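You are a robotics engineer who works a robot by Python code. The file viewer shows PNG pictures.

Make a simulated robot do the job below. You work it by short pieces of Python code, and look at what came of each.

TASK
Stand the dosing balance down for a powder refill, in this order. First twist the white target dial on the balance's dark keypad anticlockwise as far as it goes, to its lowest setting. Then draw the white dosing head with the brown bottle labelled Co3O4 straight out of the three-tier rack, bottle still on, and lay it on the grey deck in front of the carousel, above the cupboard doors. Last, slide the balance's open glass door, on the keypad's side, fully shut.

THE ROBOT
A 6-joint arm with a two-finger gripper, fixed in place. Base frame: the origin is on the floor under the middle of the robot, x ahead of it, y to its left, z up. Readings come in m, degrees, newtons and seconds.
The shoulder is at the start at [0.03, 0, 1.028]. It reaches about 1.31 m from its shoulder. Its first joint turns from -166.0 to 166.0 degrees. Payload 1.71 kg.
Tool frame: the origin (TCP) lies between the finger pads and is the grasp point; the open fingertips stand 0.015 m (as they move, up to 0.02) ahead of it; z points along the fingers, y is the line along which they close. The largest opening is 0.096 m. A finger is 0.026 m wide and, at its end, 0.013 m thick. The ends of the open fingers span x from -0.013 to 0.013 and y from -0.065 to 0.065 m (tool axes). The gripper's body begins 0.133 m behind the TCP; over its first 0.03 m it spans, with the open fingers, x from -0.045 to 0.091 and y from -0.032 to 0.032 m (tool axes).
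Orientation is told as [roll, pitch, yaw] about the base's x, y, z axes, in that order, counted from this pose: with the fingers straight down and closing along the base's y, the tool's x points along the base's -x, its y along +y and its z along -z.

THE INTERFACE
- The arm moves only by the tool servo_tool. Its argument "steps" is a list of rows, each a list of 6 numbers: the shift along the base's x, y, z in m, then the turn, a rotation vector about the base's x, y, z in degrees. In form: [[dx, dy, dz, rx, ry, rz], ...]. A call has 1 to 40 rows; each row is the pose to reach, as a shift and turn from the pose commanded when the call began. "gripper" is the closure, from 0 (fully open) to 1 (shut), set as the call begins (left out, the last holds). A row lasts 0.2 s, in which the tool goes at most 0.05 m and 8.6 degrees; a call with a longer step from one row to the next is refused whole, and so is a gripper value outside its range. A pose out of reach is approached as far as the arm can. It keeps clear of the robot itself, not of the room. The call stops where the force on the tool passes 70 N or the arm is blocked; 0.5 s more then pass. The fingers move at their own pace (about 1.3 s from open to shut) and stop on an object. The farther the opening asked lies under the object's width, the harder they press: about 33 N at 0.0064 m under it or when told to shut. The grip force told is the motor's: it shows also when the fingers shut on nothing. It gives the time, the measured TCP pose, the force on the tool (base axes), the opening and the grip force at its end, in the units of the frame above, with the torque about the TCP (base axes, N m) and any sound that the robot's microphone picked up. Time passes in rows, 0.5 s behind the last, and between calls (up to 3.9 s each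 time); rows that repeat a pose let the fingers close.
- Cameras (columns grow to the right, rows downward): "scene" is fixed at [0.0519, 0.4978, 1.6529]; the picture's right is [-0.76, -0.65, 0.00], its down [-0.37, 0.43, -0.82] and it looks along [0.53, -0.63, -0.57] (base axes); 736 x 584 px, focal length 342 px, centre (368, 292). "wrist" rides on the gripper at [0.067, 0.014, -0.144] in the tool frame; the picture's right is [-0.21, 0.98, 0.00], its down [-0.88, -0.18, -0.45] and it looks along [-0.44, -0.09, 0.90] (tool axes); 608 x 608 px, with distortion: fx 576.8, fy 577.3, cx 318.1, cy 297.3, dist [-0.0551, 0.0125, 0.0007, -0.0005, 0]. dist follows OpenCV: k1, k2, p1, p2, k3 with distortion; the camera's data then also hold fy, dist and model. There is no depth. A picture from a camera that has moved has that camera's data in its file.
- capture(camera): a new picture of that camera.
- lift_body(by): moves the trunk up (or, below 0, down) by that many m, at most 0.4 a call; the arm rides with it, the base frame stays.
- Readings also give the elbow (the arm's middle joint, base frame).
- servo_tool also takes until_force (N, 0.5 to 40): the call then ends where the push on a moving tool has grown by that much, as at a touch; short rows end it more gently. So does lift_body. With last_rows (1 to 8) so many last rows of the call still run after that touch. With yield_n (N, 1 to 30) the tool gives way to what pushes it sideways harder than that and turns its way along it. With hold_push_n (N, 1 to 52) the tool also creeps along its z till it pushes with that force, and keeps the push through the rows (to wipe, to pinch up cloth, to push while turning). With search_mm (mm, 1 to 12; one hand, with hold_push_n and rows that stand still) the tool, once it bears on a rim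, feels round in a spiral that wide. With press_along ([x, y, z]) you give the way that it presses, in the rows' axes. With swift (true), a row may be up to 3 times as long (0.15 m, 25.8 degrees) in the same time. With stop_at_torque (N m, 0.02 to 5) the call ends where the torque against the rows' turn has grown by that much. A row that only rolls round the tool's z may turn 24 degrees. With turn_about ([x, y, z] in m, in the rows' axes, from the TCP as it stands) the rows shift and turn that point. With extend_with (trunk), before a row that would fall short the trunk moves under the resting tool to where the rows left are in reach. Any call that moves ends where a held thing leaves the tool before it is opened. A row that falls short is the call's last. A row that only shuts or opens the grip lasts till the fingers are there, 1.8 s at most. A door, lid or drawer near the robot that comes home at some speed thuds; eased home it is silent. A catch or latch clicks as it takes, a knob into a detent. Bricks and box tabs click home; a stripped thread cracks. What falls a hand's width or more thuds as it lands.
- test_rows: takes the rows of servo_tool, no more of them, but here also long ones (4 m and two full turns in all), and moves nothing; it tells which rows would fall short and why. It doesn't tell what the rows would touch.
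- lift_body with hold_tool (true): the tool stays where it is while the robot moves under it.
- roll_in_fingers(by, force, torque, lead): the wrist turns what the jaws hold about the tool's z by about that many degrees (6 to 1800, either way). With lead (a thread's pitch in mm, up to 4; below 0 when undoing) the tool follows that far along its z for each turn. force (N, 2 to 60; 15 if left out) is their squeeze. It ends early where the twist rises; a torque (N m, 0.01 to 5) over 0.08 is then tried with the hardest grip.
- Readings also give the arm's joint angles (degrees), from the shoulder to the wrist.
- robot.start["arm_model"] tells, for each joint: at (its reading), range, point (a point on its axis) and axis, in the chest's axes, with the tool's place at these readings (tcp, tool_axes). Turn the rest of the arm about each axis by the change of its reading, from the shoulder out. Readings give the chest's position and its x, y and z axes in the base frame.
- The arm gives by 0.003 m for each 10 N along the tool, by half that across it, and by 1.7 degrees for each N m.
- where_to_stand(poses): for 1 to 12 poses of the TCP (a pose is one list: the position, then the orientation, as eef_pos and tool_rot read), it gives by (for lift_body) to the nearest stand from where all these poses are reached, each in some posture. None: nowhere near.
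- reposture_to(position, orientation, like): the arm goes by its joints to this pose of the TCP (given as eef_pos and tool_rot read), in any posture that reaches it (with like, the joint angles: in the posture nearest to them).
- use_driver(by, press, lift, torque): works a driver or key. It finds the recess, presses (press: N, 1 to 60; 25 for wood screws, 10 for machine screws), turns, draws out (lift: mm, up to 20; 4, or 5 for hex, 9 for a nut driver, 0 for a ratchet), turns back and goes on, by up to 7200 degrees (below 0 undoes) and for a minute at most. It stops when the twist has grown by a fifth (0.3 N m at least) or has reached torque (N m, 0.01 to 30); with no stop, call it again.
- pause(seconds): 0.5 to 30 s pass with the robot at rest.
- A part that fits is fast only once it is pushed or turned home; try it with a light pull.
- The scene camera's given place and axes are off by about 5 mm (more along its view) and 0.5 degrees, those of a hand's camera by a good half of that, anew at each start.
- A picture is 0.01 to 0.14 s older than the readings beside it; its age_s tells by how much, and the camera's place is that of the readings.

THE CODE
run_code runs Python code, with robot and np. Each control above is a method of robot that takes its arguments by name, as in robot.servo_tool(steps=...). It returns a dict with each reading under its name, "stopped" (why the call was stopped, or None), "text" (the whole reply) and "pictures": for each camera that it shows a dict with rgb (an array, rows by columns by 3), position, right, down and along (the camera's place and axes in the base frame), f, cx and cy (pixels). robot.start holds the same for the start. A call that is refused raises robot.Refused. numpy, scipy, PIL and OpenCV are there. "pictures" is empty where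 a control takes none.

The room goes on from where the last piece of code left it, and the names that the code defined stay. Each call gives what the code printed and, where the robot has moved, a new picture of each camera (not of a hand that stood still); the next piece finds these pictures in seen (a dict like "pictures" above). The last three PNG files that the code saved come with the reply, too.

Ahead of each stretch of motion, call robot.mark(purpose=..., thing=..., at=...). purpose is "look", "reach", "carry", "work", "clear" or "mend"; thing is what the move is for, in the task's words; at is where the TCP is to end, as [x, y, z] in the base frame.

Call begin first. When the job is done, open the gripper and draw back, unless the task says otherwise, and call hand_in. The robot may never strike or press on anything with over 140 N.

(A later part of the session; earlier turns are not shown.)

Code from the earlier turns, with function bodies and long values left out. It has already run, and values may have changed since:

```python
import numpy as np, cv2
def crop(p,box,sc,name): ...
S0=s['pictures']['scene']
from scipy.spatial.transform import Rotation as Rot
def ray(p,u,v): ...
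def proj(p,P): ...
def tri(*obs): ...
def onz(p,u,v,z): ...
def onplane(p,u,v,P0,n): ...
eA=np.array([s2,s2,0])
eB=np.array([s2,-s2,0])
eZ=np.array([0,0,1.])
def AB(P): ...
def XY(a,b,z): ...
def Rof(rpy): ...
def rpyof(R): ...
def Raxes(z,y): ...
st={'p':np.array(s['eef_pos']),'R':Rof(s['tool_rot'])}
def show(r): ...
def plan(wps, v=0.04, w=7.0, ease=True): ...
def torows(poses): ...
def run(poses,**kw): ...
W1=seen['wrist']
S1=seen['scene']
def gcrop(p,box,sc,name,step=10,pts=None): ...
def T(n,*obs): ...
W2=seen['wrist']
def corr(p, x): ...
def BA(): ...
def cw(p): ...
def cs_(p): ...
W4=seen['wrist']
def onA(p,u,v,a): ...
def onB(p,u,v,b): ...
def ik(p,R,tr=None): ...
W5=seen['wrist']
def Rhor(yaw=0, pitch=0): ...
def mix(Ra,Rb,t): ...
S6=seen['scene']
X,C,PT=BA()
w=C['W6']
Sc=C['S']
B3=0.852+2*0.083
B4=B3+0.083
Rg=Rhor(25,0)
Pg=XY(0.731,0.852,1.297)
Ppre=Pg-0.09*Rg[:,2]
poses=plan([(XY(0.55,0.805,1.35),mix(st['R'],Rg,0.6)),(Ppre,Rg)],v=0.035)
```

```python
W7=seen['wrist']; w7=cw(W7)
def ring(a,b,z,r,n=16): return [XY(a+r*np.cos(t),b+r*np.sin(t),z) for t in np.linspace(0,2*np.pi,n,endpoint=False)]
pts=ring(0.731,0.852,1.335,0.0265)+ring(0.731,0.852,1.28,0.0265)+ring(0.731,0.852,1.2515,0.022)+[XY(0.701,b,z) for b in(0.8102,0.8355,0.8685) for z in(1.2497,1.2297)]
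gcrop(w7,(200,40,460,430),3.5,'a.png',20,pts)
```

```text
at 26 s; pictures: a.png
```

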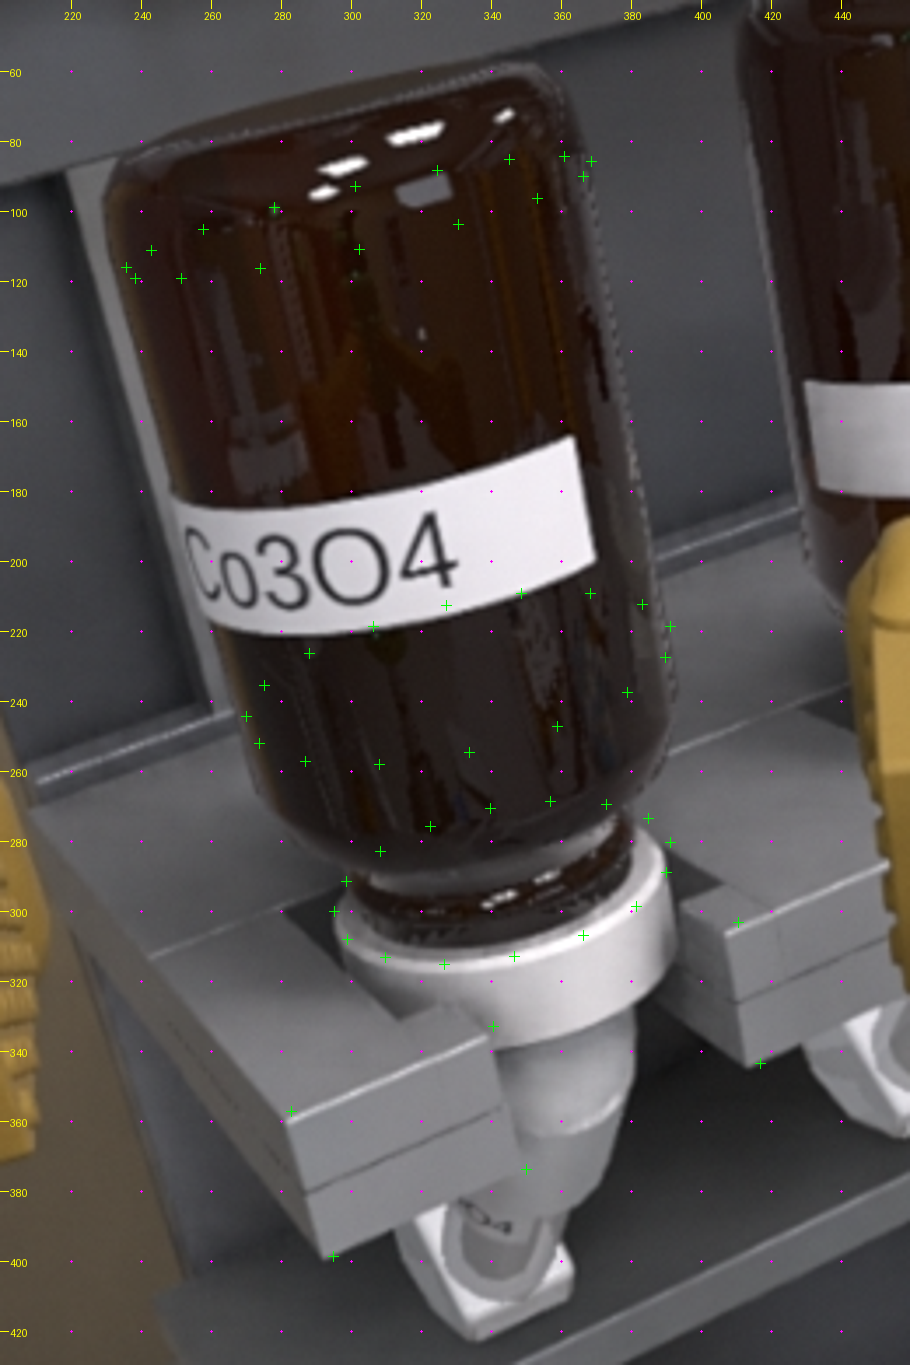

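```python
Pg=XY(0.7305,0.851,1.296)-0.002*Rg[:,2]
r=run(plan([(Pg,Rg)],v=0.016))
if not r['stopped'] and np.linalg.norm(r['contact_force'])<4:
    r=run([(Pg,Rg)]*2,gripper=0.56)
```

```text
{'stopped': None, 'time_s': 27.8, 'eef_pos': [1.1175, -0.0863, 1.2958], 'tool_rot': [-14.1, 89.9, -174.0], 'contact_force': [1.1, 0.1, -0.2], 'ft_torque': [-0.02, 0.02, -0.01], 'opening': 0.0694, 'finger_force': 0.1, 'joint angles': [11.8, 37.2, 0.0, 104.3, 91.4, 32.1, 88.5], 'elbow': [0.3275, -0.0624, 1.422]} AB [0.7292 0.8512 1.2958]
  > joints allow a turn about the tool's z of: [80.0, -260.0]
  > trunk travel left (down, up): [-0.195, 0.195]
{'stopped': None, 'time_s': 28.9, 'eef_pos': [1.1178, -0.086, 1.2968], 'tool_rot': [-6.9, 89.9, -166.7], 'contact_force': [0.3, 0.0, 0.0], 'ft_torque': [0.01, -0.02, 0.0], 'opening': 0.0532, 'finger_force': 33.3, 'joint angles': [11.8, 37.2, 0.0, 104.3, 91.3, 32.0, 88.6], 'elbow': [0.3275, -0.0624, 1.422]} AB [0.7296 0.8512 1.2968]
  > mean force: [0.22, 0.2, 0.16]
  > joints allow a turn about the tool's z of: [80.0, -260.0]
  > trunk travel left (down, up): [-0.195, 0.195]
at 29 s; pictures: scene, wrist
```

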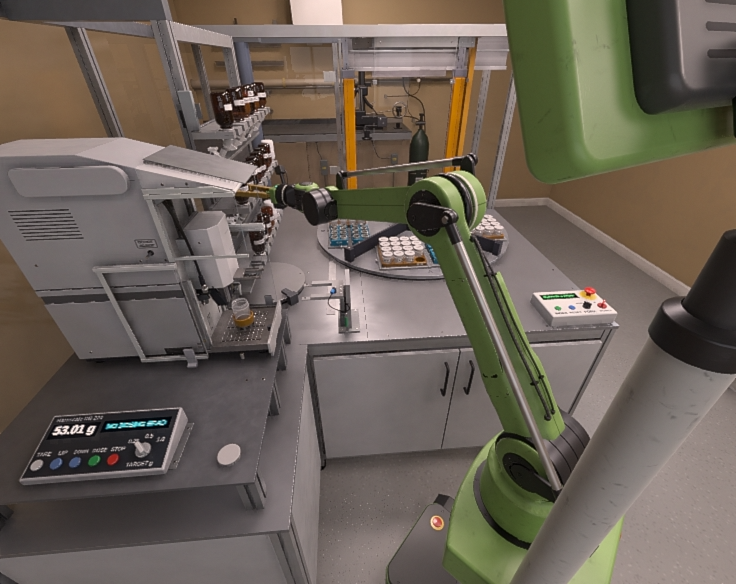

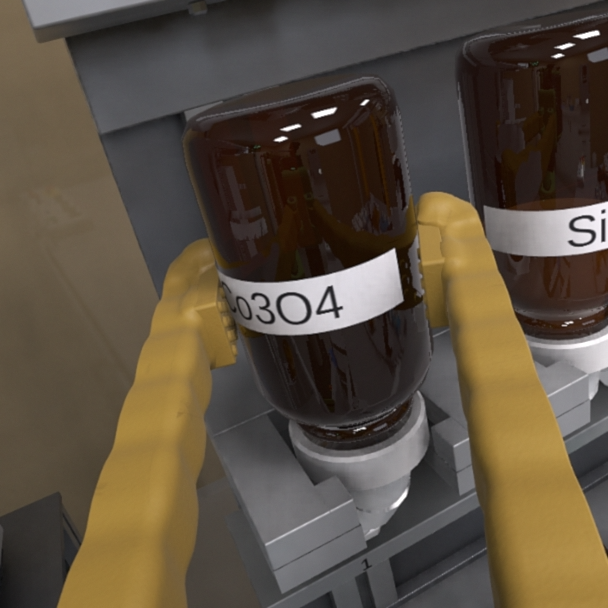

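```python
W8=seen['wrist']
Pl=Pg+0.0155*eZ; Pout=Pl-0.13*eA
robot.mark(purpose='work',thing='dosing head with the brown bottle labelled Co3O4',at=Pout.round(3).tolist())
r=run(plan([(Pl,Rg)],v=0.004,ease=False),until_force=10)
```

```text
{'stopped': None, 'time_s': 30.2, 'eef_pos': [1.1171, -0.0861, 1.3126], 'tool_rot': [-12.9, 89.7, -172.7], 'contact_force': [-0.5, 0.2, -1.7], 'ft_torque': [0.01, 0.0, 0.01], 'opening': 0.0532, 'finger_force': 33.2, 'joint angles': [11.8, 36.6, 0.0, 102.6, 91.3, 32.0, 88.7], 'elbow': [0.3217, -0.0595, 1.4269]} AB [0.729  0.8508 1.3126]
  > joints allow a turn about the tool's z of: [80.0, -260.0]
  > trunk travel left (down, up): [-0.195, 0.195]
at 30 s; pictures: scene, wrist
```

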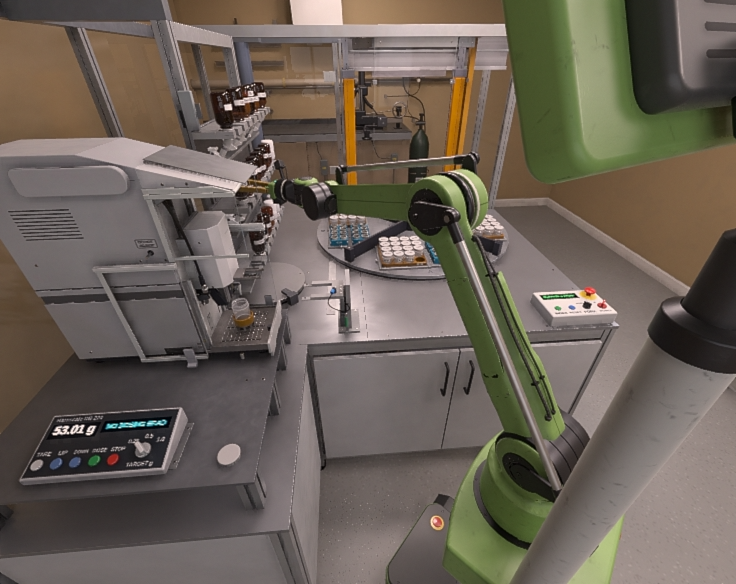

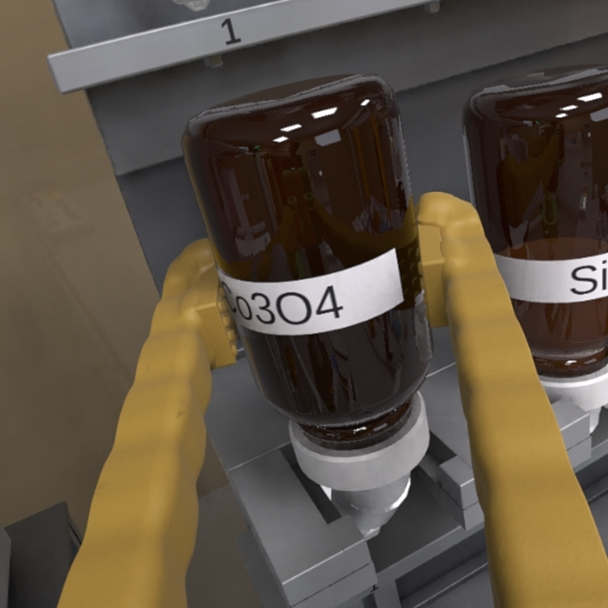

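```python
Pgm=XY(0.7296,0.8512,1.2968)
tot=lambda L:(np.array(L)-Pgm)@Rg
bott=tot(ring(0.731,0.852,1.339,0.0265,36)+ring(0.731,0.852,1.346,0.021,36)+ring(0.731,0.852,1.275,0.0265,36))
dz=1.2497-1.481
head=tot([XY(a,0.852+sb*b,z+dz) for sb in(-1,1) for a,b,z in[(0.796,0.012,1.4315),(0.796,0.012,1.425),(0.773,0.012,1.4315),(0.773,0.01,1.391),(0.757,0.01,1.3946),(0.785,0.01,1.396)]])
def Rlay(rot,th,tilt):
    x=np.cos(np.radians(rot))*eB+np.sin(np.radians(rot))*eA; h=np.cross(eZ,x)
    z=np.cos(np.radians(th))*h-np.sin(np.radians(th))*eZ
    R=np.column_stack([x,np.cross(z,x),z])
    return Rot.from_rotvec(h*tilt,degrees=True).as_matrix()@R
for th in(60,64,68,72):
    tl_=min(np.arange(0,20,0.25),key=lambda t:abs((bott@Rlay(70,th,t).T)[:,2].min()-(head@Rlay(70,th,t).T)[:,2].min()))
    R=Rlay(70,th,tl_); hgt=-(bott@R.T)[:,2].min()
    fc=[hgt+min((R@[sx*0.013,op/2+0.017,0.015])[2] for sx in(-1,1)) for op in(0.053,0.07)]
    print(th,tl_,round(hgt,4),np.round(fc,4),ik(XY(0.12,0.78,0.86),R))
RY=Rlay(70,68,11); PY=XY(0.12,0.785,0.82+0.037)
print('head',[AB(PY+RY@q) for q in head[:6]],'bottle end',AB(PY+RY@[0.05,0,0]))
sv=dict(st); st['p']=Pl-0.115*eA
carry=plan([(XY(0.50,0.845,1.30),mix(Rg,RY,0.08)),(XY(0.27,0.81,1.19),mix(Rg,RY,0.55)),(PY+0.07*eZ,RY)],v=0.036,w=6)
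print(len(carry))
for p,R in carry[::2]+carry[-1:]: 
    k=ik(p,R); print(AB(p),'head',AB(p+R@head[3]),k['q'],k['w'])
st.update(sv)
print(robot.test_rows(steps=torows([(Pl-0.115*eA,Rg)]+carry+[(PY,RY)]))['text'])
```

```text
60 8.5 0.0338 [-0.0025 -0.0067] {'q': array([ 39.5,  53.8, 122.5,   6.7, 120.4, 119.6]), 'w': array([0.1072, 0.9094, 1.0758]), 'el': array([0.0601, 0.4228, 1.3233])}
64 9.75 0.0347 [ 0.0005 -0.0032] {'q': array([ 38.7,  52.1, 123.1,   3.7, 117.4, 119.5]), 'w': array([0.1183, 0.8969, 1.0832]), 'el': array([0.0647, 0.4136, 1.3348])}
68 10.75 0.0354 [0.0033 0.0002] {'q': array([ 37.9,  50.5, 123.8,   1.1, 114.3, 119.4]), 'w': array([0.1287, 0.8836, 1.0895]), 'el': array([0.0689, 0.4042, 1.3459])}
72 12.0 0.0362 [0.0064 0.0038] {'q': array([ 37. ,  49. , 124.5,  -1.8, 111.4, 119.5]), 'w': array([0.1402, 0.8702, 1.0944]), 'el': array([0.0736, 0.3951, 1.3558])}
head [array([0.0435, 0.6973, 0.839 ]), array([0.0375, 0.6952, 0.8403]), array([0.0405, 0.7142, 0.8544]), array([0.0024, 0.7018, 0.8607]), array([0.0037, 0.7147, 0.8707]), array([0.0086, 0.6947, 0.8517])] bottle end [0.1661 0.8018 0.8475]
22
[0.6011 0.8498 1.3106] head [0.6428 0.8393 1.173 ] [ 19.1  31.8 107.5  88.6  39.3  91.2] [0.3725 0.7439 1.3144]
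[0.5408 0.8475 1.3053] head [0.5736 0.8307 1.1659] [ 23.2  28.8 107.5  82.7  44.4  96. ] [0.3114 0.7455 1.3276]
[0.4731 0.8427 1.2952] head [0.4896 0.815  1.1548] [ 27.9  26.  106.   73.8  51.7 102.4] [0.2455 0.7495 1.3504]
[0.4108 0.8352 1.2785] head [0.4025 0.7917 1.1413] [ 31.9  24.6 102.8  62.3  60.8 109.3] [0.1932 0.7594 1.3807]
[0.3541 0.826  1.2539] head [0.3215 0.7686 1.1259] [ 34.9  24.8 100.4  52.2  69.6 113.8] [0.1549 0.7722 1.3986]
[0.3032 0.8165 1.2205] head [0.2477 0.7472 1.107 ] [ 36.9  26.1  99.5  42.8  78.  116.8] [0.1299 0.7881 1.4012]
[0.2583 0.8078 1.1771] head [0.1828 0.7297 1.0825] [ 38.1  28.4 100.3  34.   85.9 118.8] [0.1166 0.8067 1.3855]
[0.2189 0.8007 1.1238] head [0.1274 0.7169 1.0505] [ 38.6  31.5 103.   25.8  93.1 120. ] [0.1115 0.8264 1.3503]
[0.1838 0.7948 1.063 ] head [0.0798 0.7082 1.0137] [ 38.6  35.6 107.1  17.7 100.2 120.6] [0.1137 0.8476 1.2993]
[0.1516 0.7897 0.9972] head [0.0387 0.7033 0.9736] [ 38.3  40.7 112.    9.6 107.3 120.5] [0.1206 0.8687 1.2345]
[0.1253 0.7858 0.9391] head [0.0083 0.7018 0.9381] [ 38.   45.8 116.5   2.4 113.2 119.7] [0.1281 0.8857 1.1704]
[0.12  0.785 0.927] head [0.0024 0.7018 0.9307] [ 37.9  47.  117.5   0.8 114.5 119.4] [0.1296 0.889  1.1564]
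every row is in reach
at 30 s; pictures: scene, wrist
```

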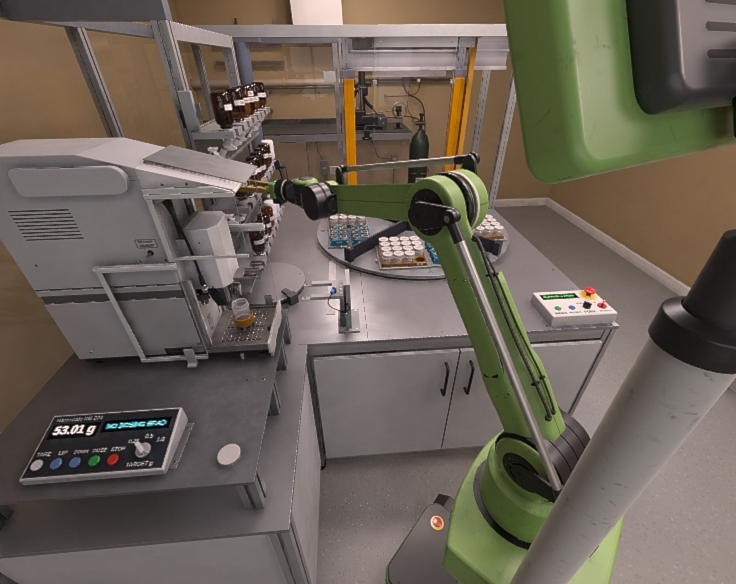

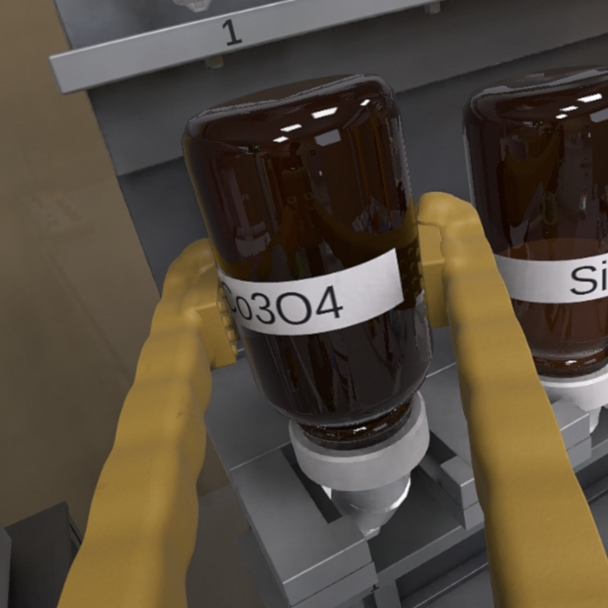

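```python
Pout=Pl-0.07*eA
robot.mark(purpose='work',thing='dosing head with the brown bottle labelled Co3O4',at=Pout.round(3).tolist())
r=run(plan([(Pout,Rg)],v=0.005,ease=False),until_force=8)
```

```text
{'stopped': None, 'time_s': 33.8, 'eef_pos': [1.0687, -0.1356, 1.3119], 'tool_rot': [-13.4, 89.8, -173.0], 'contact_force': [0.8, -0.2, -1.7], 'ft_torque': [-0.03, 0.04, 0.02], 'opening': 0.0532, 'finger_force': 32.5, 'joint angles': [16.0, 32.4, 0.0, 105.5, 91.1, 36.2, 88.8], 'elbow': [0.2873, -0.0736, 1.4496]} AB [0.6598 0.8516 1.3119]
  > joints allow a turn about the tool's z of: [80.0, -260.0]
  > trunk travel left (down, up): [-0.195, 0.195]
at 34 s; pictures: scene, wrist
```

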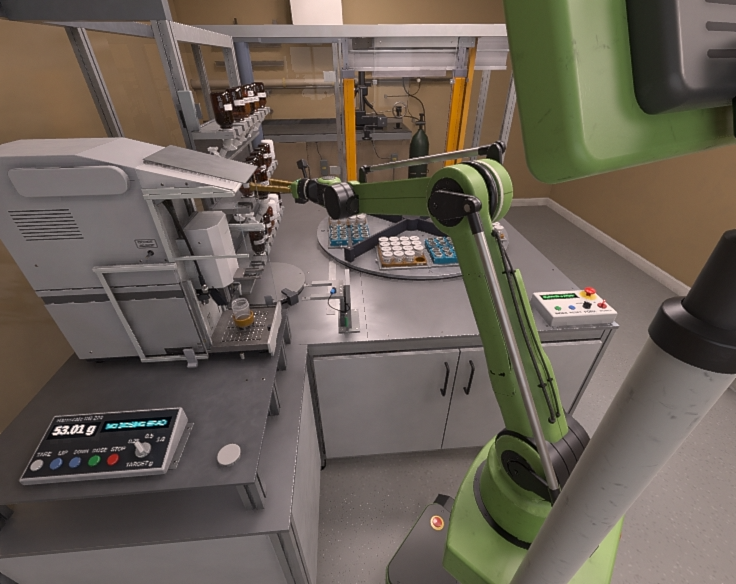

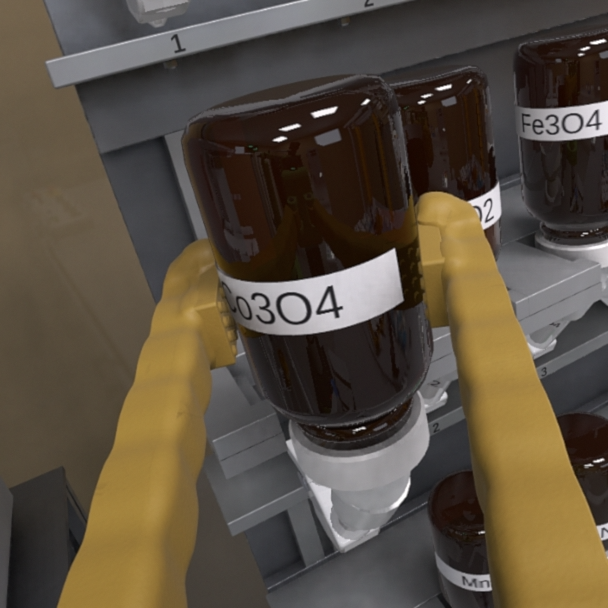

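```python
RY=Rlay(55,68,10.75); PY=XY(0.12,0.805,0.82+0.0355)
carry=plan([(Pl-0.105*eA,Rg),(Pl-0.14*eA,Rg),(XY(0.48,0.847,1.303),mix(Rg,RY,0.1)),(XY(0.26,0.82,1.19),mix(Rg,RY,0.55)),(PY+0.035*eZ,RY)],v=0.034,w=6)
print(len(carry))
for p,R in carry[:5]+carry[5::3]+carry[-1:]: 
    k=ik(p,R); print(AB(p),'head',AB(p+R@head[3]),k['q'])
tx=robot.test_rows(steps=torows(carry+[(PY-0.01*eZ,RY)]))['text']; print(tx)
if 'every row' in tx:
    robot.mark(purpose='carry',thing='dosing head with the brown bottle labelled Co3O4',at=PY.round(3).tolist())
    r=run(carry)
```

```text
25
[0.647  0.8501 1.3115] head [0.6904 0.8409 1.1744] [ 16.2  34.3 106.3  90.   36.2  90. ]
[0.6238 0.8502 1.3115] head [0.6672 0.841  1.1744] [ 17.6  33.1 107.1  90.   37.6  90. ]
[0.5905 0.8502 1.3115] head [0.6339 0.841  1.1744] [ 19.7  31.4 108.1  90.   39.7  90. ]
[0.5572 0.8499 1.3108] head [0.5953 0.8359 1.1725] [ 22.   29.6 107.7  85.8  42.3  93.9]
[0.5239 0.8491 1.3087] head [0.5563 0.8301 1.1695] [ 24.3  27.9 107.2  81.9  45.1  97.4]
[0.4909 0.8476 1.3048] head [0.5176 0.8236 1.1652] [ 26.5  26.5 106.7  78.3  48.1 100.5]
[0.3955 0.8392 1.2795] head [0.391  0.7886 1.1447] [ 32.7  24.  102.7  61.5  60.  113.3]
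[0.3103 0.8276 1.2338] head [0.2747 0.752  1.1164] [ 37.1  24.9 100.5  47.   72.8 121.5]
[0.2413 0.8173 1.1684] head [0.181  0.7232 1.0774] [ 39.6  28.4 101.7  34.9  84.5 126.7]
[0.1906 0.8109 1.086 ] head [0.1142 0.7061 1.0231] [ 40.6  33.6 106.6  25.3  94.  129.7]
[0.1524 0.8073 0.992 ] head [0.0652 0.6968 0.9609] [ 40.4  41.  112.7  16.1 103.5 132.2]
[0.1236 0.8052 0.9023] head [0.0318 0.6941 0.9014] [ 39.9  49.5 118.4   7.9 112.3 133.6]
[0.12   0.805  0.8905] head [0.028  0.6942 0.8936] [ 39.8  50.7 119.1   6.9 113.4 133.7]
every row is in reach
{'stopped': None, 'time_s': 39.5, 'eef_pos': [0.655, -0.484, 0.8917], 'tool_rot': [-22.1, -10.9, -169.8], 'contact_force': [-0.2, 0.6, -1.5], 'ft_torque': [-0.03, -0.02, 0.01], 'opening': 0.0532, 'finger_force': 32.9, 'joint angles': [40.5, 48.6, 0.0, 119.3, 6.9, 112.9, 132.7], 'elbow': [0.3161, -0.2426, 1.3586]} AB [0.1209 0.8054 0.8917]
  > joints allow a turn about the tool's z of: [30.0, -300.0]
  > trunk travel left (down, up): [-0.195, 0.195]
at 39 s; pictures: scene, wrist
```

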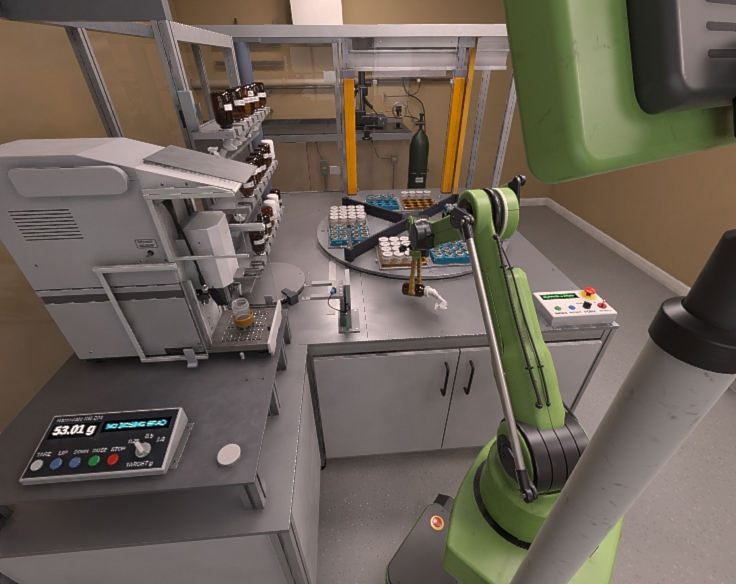

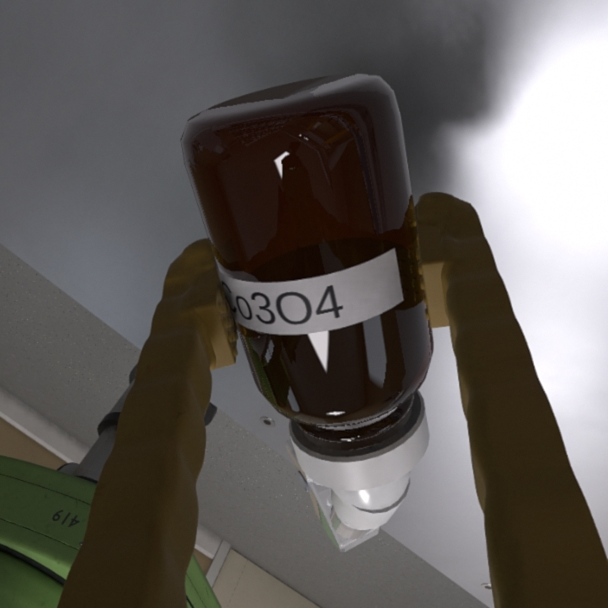

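```python
poses=[(PY+h*eZ,RY) for h in [0.03,0.025,0.02,0.015,0.011]+list(np.arange(0.008,-0.0101,-0.0015))]
r=run(poses,until_force=3)
```

```text
{'stopped': "stopped in row 14: the force on the tool changed by as much as was asked; the commanded pose now lies on the row's line, as far along as the tool got", 'time_s': 42.8, 'eef_pos': [0.6539, -0.4846, 0.856], 'tool_rot': [-22.1, -11.0, -169.8], 'contact_force': [-0.8, 0.2, -0.6], 'ft_torque': [0.02, 0.01, 0.02], 'opening': 0.0532, 'finger_force': 32.6, 'joint angles': [40.5, 50.9, 0.0, 122.2, 6.9, 113.2, 132.7], 'elbow': [0.3255, -0.2493, 1.3417]} AB [0.1197 0.805  0.856 ]
  > joints allow a turn about the tool's z of: [30.0, -300.0]
  > trunk travel left (down, up): [-0.195, 0.195]
  > stopped in row 14: the force on the tool changed by as much as was asked; the commanded pose now lies on the row's line, as far along as the tool got
at 43 s; pictures: scene, wrist
```

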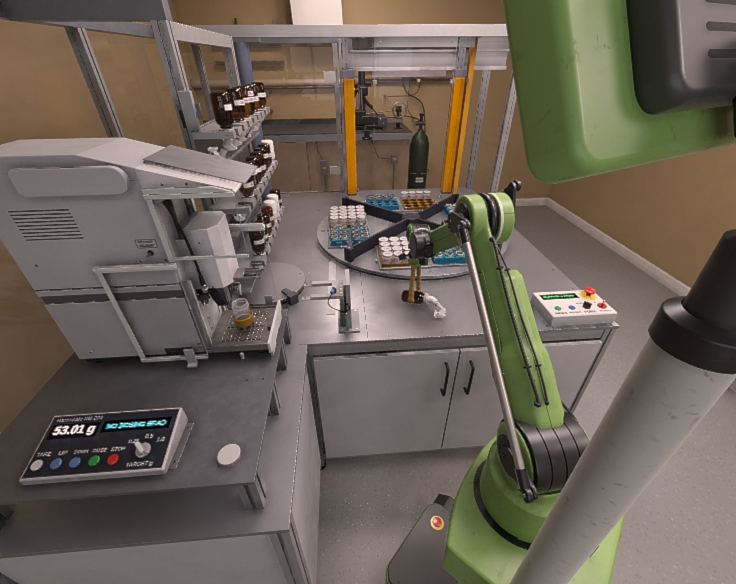

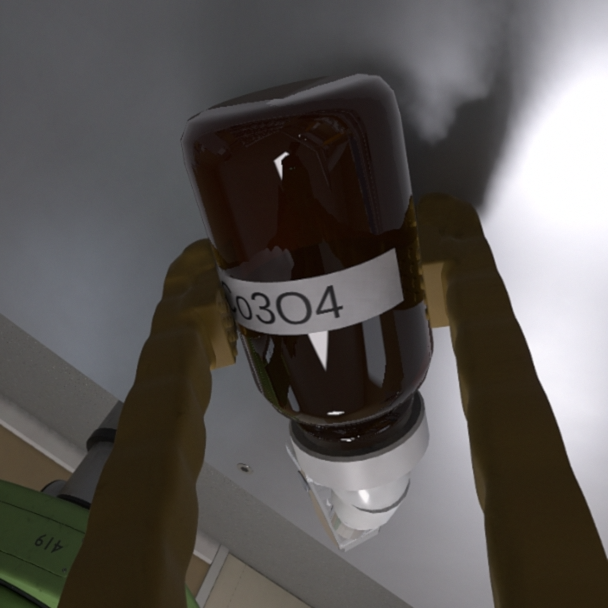

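```python
st['R']=RY
robot.mark(purpose='clear',thing='dosing head with the brown bottle labelled Co3O4',at=(st['p']-0.09*RY[:,2]).round(3).tolist())
p0=st['p'].copy()
r=run([(p0,RY),(p0+0.001*eZ,RY),(p0+0.002*eZ,RY),(p0+0.003*eZ,RY)],gripper=0.2)
```

```text
{'stopped': None, 'time_s': 45.0, 'eef_pos': [0.6535, -0.4841, 0.8597], 'tool_rot': [-22.1, -11.1, -169.8], 'contact_force': [-0.3, -0.5, 1.1], 'ft_torque': [0.02, 0.02, -0.03], 'opening': 0.0766, 'finger_force': 0.1, 'joint angles': [40.5, 50.9, 0.0, 121.9, 6.9, 113.2, 132.7], 'elbow': [0.3255, -0.2493, 1.3417]} AB [0.1198 0.8044 0.8597]
  > joints allow a turn about the tool's z of: [30.0, -300.0]
  > trunk travel left (down, up): [-0.195, 0.195]
at 45 s; pictures: scene, wrist
```

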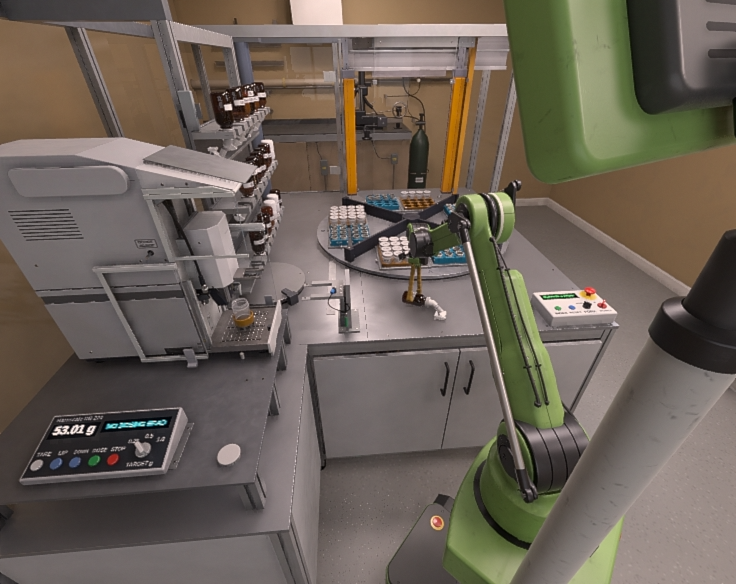

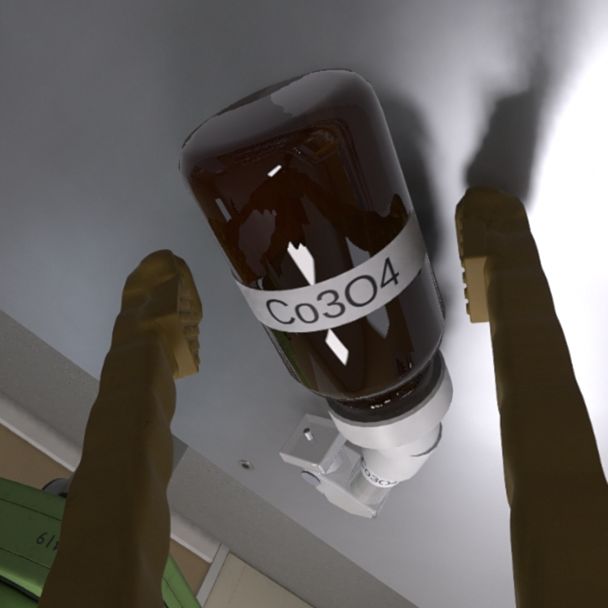

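```python
gcrop(W5,(0,400,300,608),4.5,'a.png',20)
gcrop(W4,(0,480,140,608),8,'b.png',10)
gcrop(S0,(80,245,300,380),6.5,'c.png',10)
```

```text
at 45 s; pictures: a.png, b.png, c.png
```

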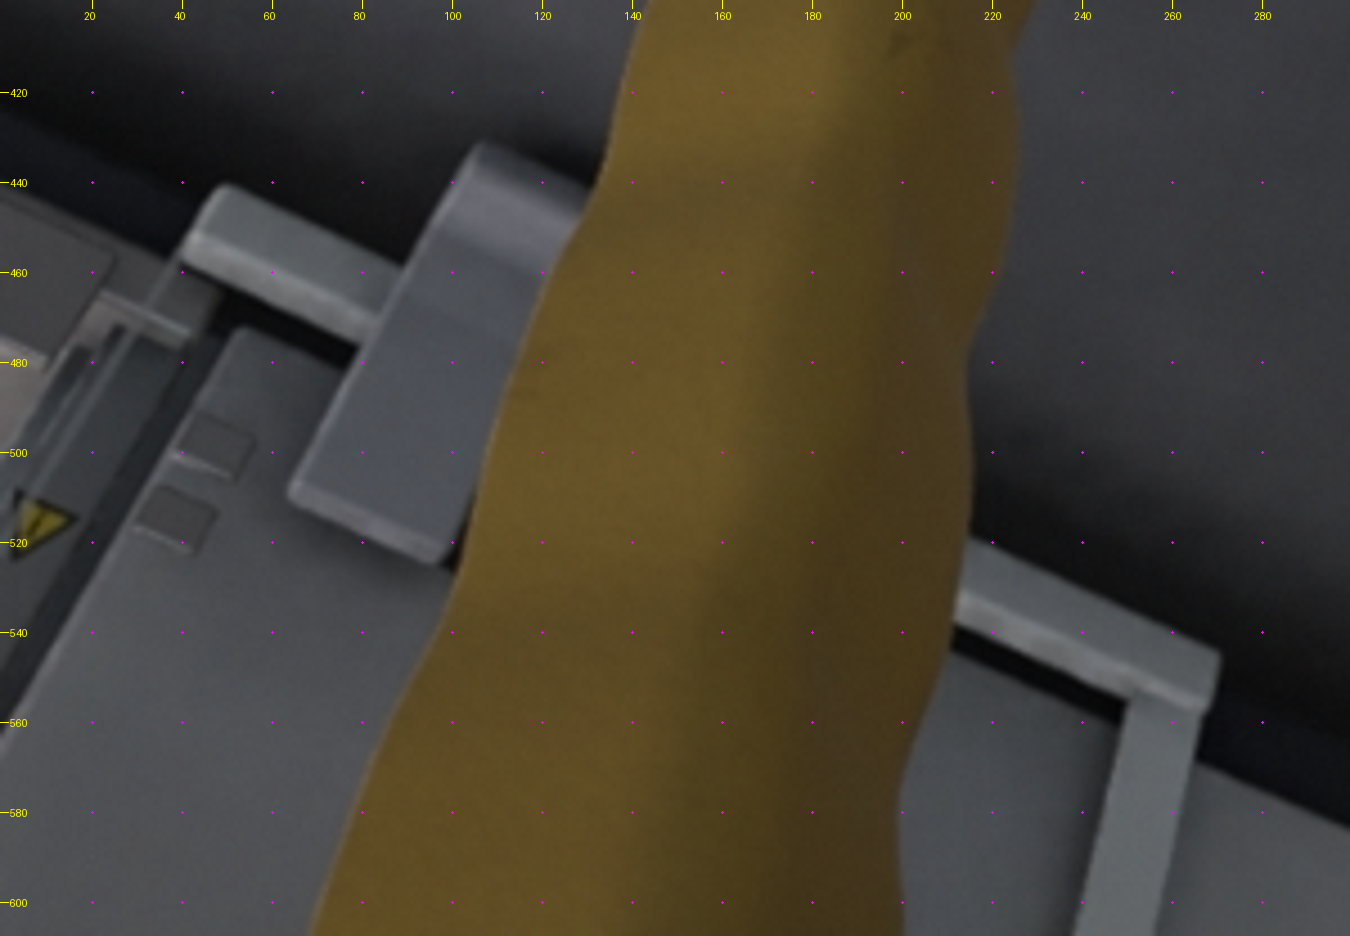

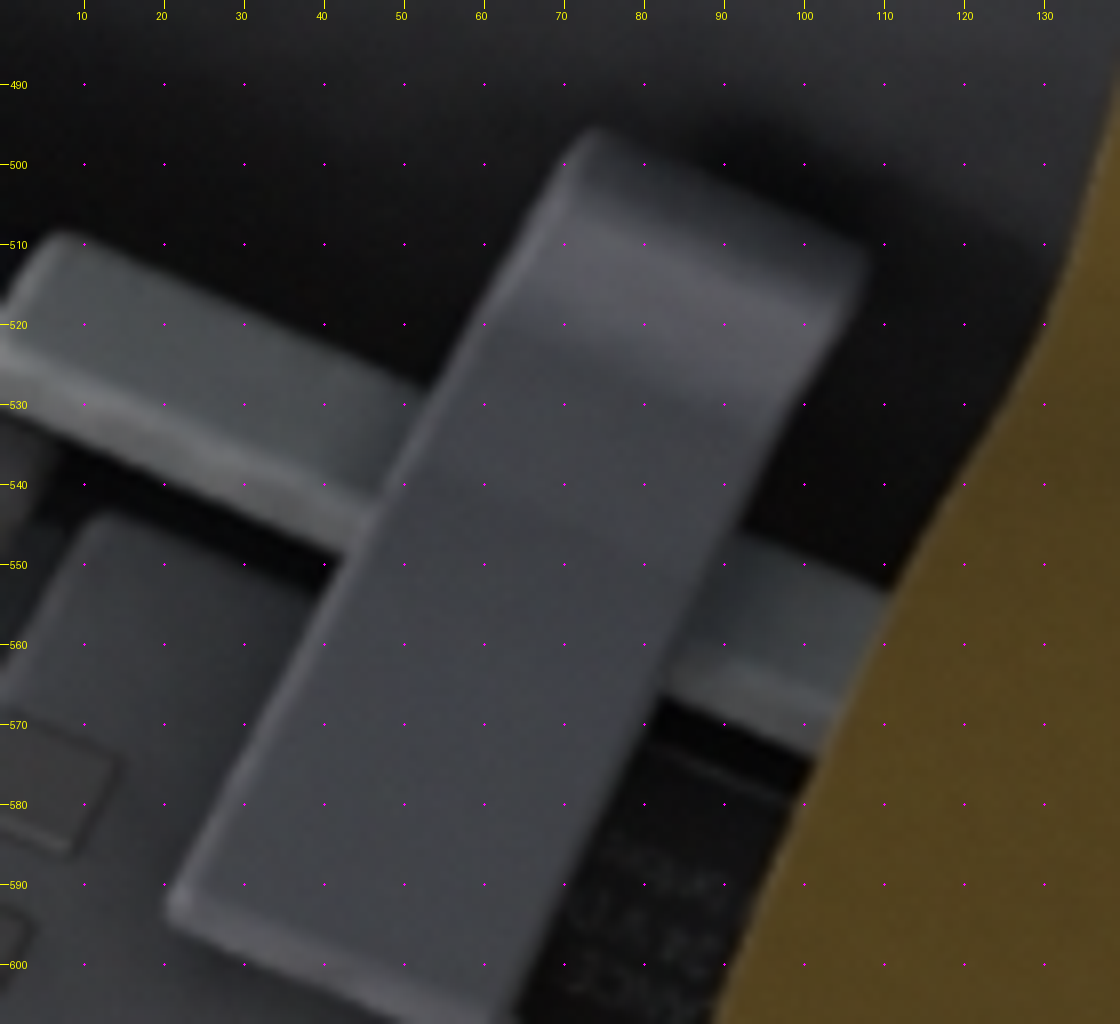

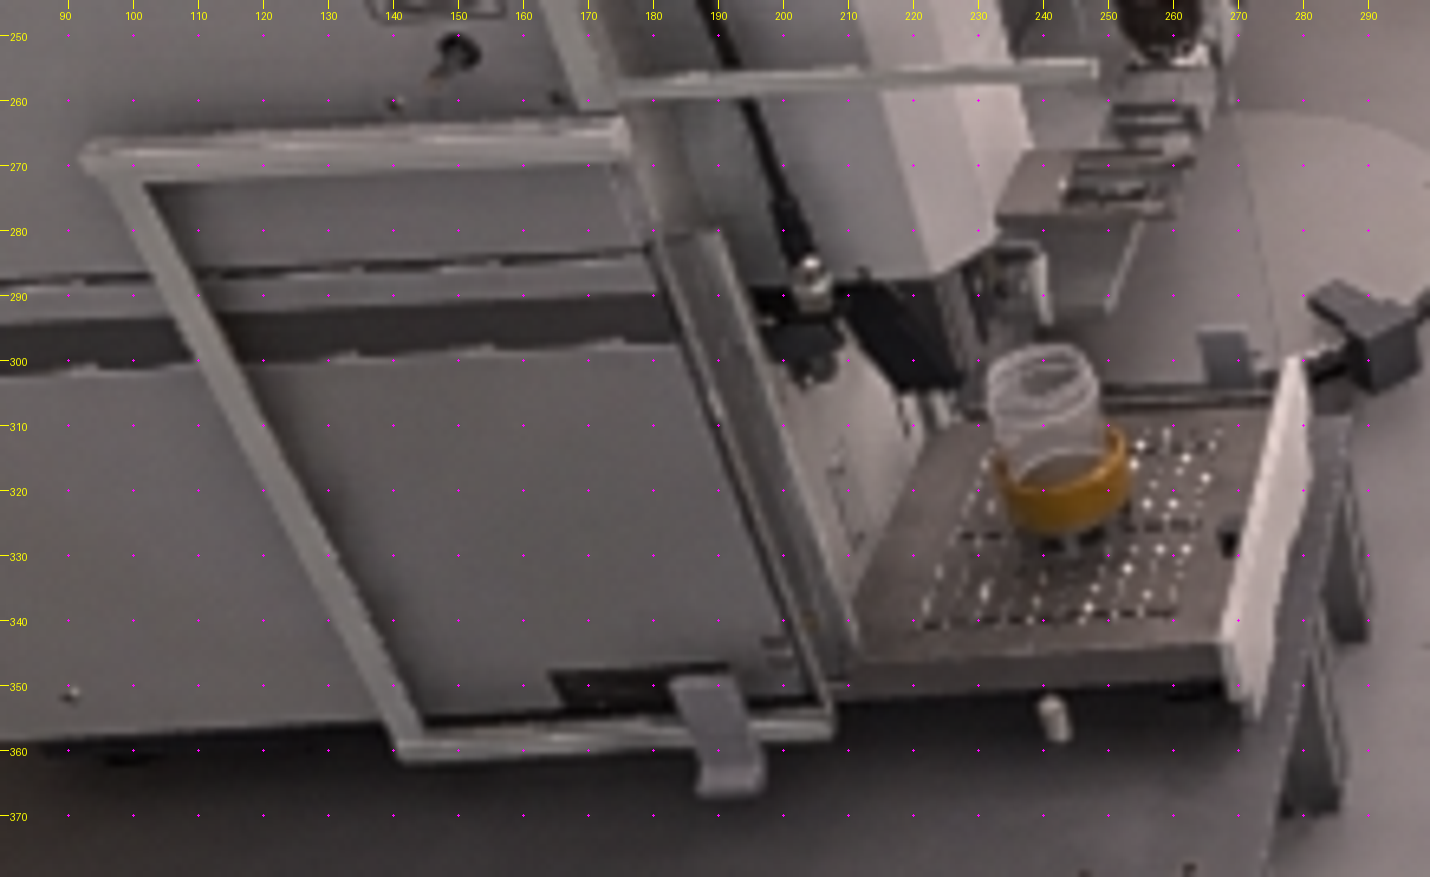

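```python
def Rdoor(p): 
    z=np.cos(np.radians(p))*eB-np.sin(np.radians(p))*eZ; return Raxes(z,eA)
RD=Rdoor(52); PH=XY(0.826,0.383,0.988); PHp=PH-0.06*RD[:,2]
up=plan([(st['p']-0.06*RY[:,2]+0.01*eZ,RY)],v=0.025)
sv=dict(st); st['p']=up[-1][0]
path=plan([(XY(0.17,0.68,1.06),mix(RY,RD,0.2)),(XY(0.42,0.34,1.13),mix(RY,RD,0.6)),(XY(0.68,0.28,1.10),mix(RY,RD,0.9)),(PHp,RD)],v=0.042)
st.update(sv)
print(len(path),max(np.linalg.norm(path[i+1][0]-path[i][0]) for i in range(len(path)-1)))
for p,R in path[::2]+path[-1:]: 
    k=ik(p,R); print(AB(p),'cam',AB(p+R@[0.1,0.014,-0.13]),k['q'],k['w'])
tx=robot.test_rows(steps=torows(up+path))['text']; print(tx)
```

```text
28 0.04357769373385957
[0.1186 0.8196 0.9342] cam [0.1854 0.936  1.0296] [ 39.7  49.7 113.9   5.8 113.1 131.8] [0.1043 0.9204 1.1648]
[0.135  0.7717 0.9843] cam [0.2204 0.8721 1.083 ] [ 36.9  41.  113.8   1.8 111.1 125.3] [0.1403 0.8626 1.2193]
[0.1569 0.7124 1.0373] cam [0.2608 0.7905 1.1383] [ 33.1  31.2 112.9  -2.4 108.4 118.5] [0.1832 0.7879 1.2763]
[0.1842 0.6472 1.0782] cam [0.3023 0.7003 1.1799] [ 28.1  21.8 112.   -6.1 105.4 113.3] [0.2282 0.7039 1.3198]
[0.2185 0.5767 1.1054] cam [0.3461 0.6031 1.2061] [ 21.6  13.2 111.2  -9.2 102.7 110. ] [0.2766 0.6119 1.3481]
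[0.2608 0.5051 1.1214] cam [0.393  0.5035 1.2195] [ 13.2   5.9 110.5 -12.1 100.5 108.8] [0.329  0.5167 1.3637]
[0.3118 0.4366 1.1289] cam [0.4437 0.4069 1.2229] [  2.8   1.1 110.1 -14.9  99.1 109.5] [0.3858 0.4231 1.3694]
[0.3725 0.3755 1.1307] cam [0.4989 0.3183 1.2192] [ -8.5  -0.2 110.3 -17.8  98.5 111. ] [0.4478 0.3365 1.368 ]
[0.4435 0.3259 1.1294] cam [0.559  0.2416 1.2109] [-19.2   2.1 111.1 -21.2  98.2 111.2] [0.5153 0.2603 1.3619]
[0.5232 0.2918 1.1257] cam [0.6205 0.1803 1.1979] [-27.6   7.3 112.  -25.6  97.1 107.8] [0.5851 0.198  1.3512]
[0.6057 0.2759 1.1165] cam [0.6793 0.1423 1.1785] [-32.9  13.9 112.9 -30.1  94.6 101.4] [0.6519 0.157  1.3338]
[0.685  0.281  1.0985] cam [0.7315 0.1319 1.1503] [-35.1  21.  114.  -34.1  90.4  93. ] [0.711 0.142 1.307]
[0.7569 0.3072 1.0702] cam [0.7876 0.1523 1.1166] [-34.5  29.  114.5 -36.   87.   87.2] [0.7706 0.1595 1.2739]
[0.8143 0.3391 1.0414] cam [0.8312 0.1808 1.0832] [-33.4  35.9 114.6 -37.2  83.5  81.7] [0.8167 0.1851 1.2409]
[0.826  0.3461 1.0353] cam [0.84   0.1872 1.0762] [-33.1  37.3 114.6 -37.4  82.7  80.6] [0.826  0.1909 1.2339]
every row is in reach
at 45 s; pictures: scene, wrist
```

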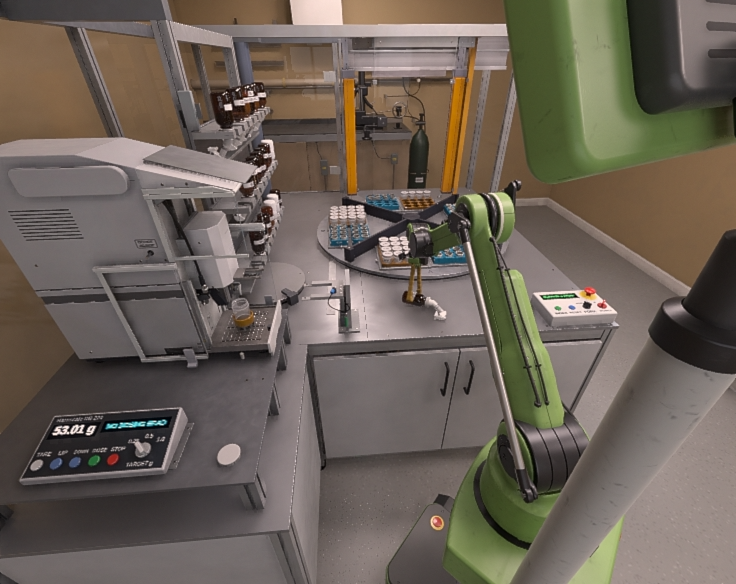

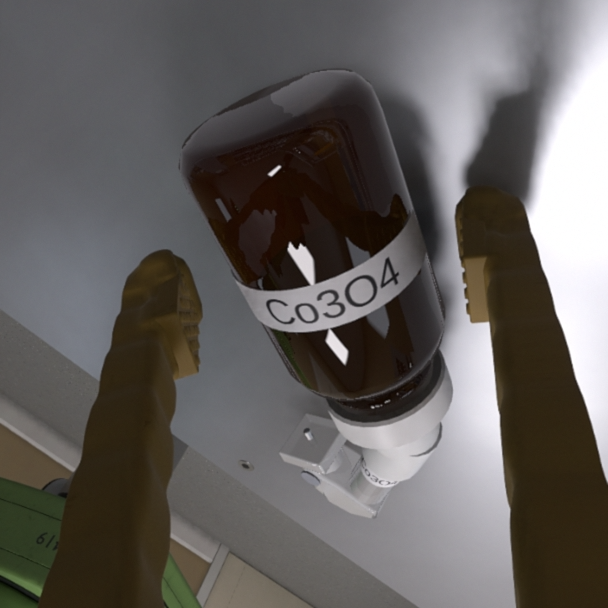

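```python
robot.mark(purpose='clear',thing='dosing head with the brown bottle labelled Co3O4',at=up[-1][0].round(3).tolist())
r=run(up)
if not r['stopped']:
    robot.mark(purpose='reach',thing="balance's glass door",at=PH.round(3).tolist())
    r=run(path,gripper=0.58)
```

```text
{'stopped': None, 'time_s': 46.4, 'eef_pos': [0.6681, -0.506, 0.9223], 'tool_rot': [-22.1, -11.1, -169.8], 'contact_force': [-0.8, 0.2, 0.2], 'ft_torque': [-0.03, 0.02, -0.01], 'opening': 0.0766, 'finger_force': 0.0, 'joint angles': [40.9, 49.7, 0.0, 114.0, 6.7, 113.2, 132.3], 'elbow': [0.3206, -0.2484, 1.3492]} AB [0.1146 0.8302 0.9223]
  > joints allow a turn about the tool's z of: [30.0, -300.0]
  > trunk travel left (down, up): [-0.195, 0.195]
{'stopped': None, 'time_s': 52.5, 'eef_pos': [0.8306, 0.3391, 1.0335], 'tool_rot': [0.0, -38.3, -45.1], 'contact_force': [-0.5, 0.2, 0.8], 'ft_torque': [0.02, -0.05, -0.01], 'opening': 0.04, 'finger_force': 0.1, 'joint angles': [-33.8, 35.2, 0.0, 114.6, -38.3, 82.5, 81.7], 'elbow': [0.2671, 0.1609, 1.4377]} AB [0.8271 0.3475 1.0335]
  > joints allow a turn about the tool's z of: [90.0, -250.0]
  > trunk travel left (down, up): [-0.195, 0.195]
at 52 s; pictures: scene, wrist
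```

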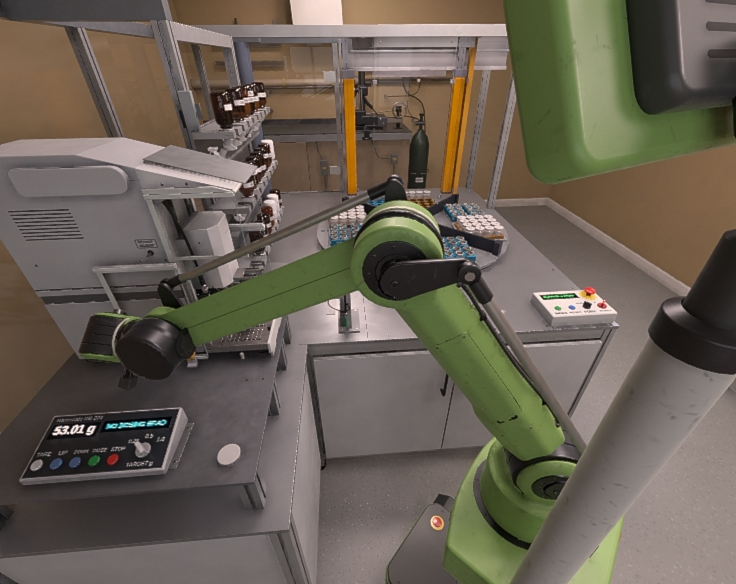

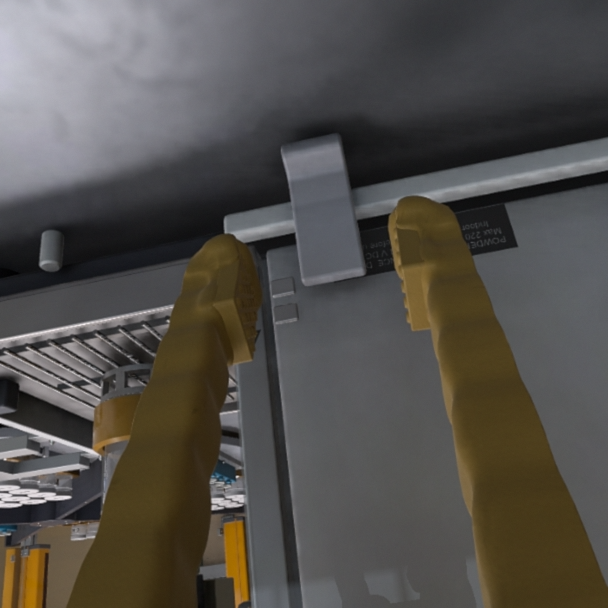

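```python
W9=seen['wrist']; w9=cw(W9)
gcrop(W9,(210,120,390,300),7,'a.png')
gcrop(W2,(320,485,430,595),10,'b.png')
gcrop(W1,(505,300,608,380),12,'c.png')
```

```text
at 52 s; pictures: a.png, b.png, c.png
```

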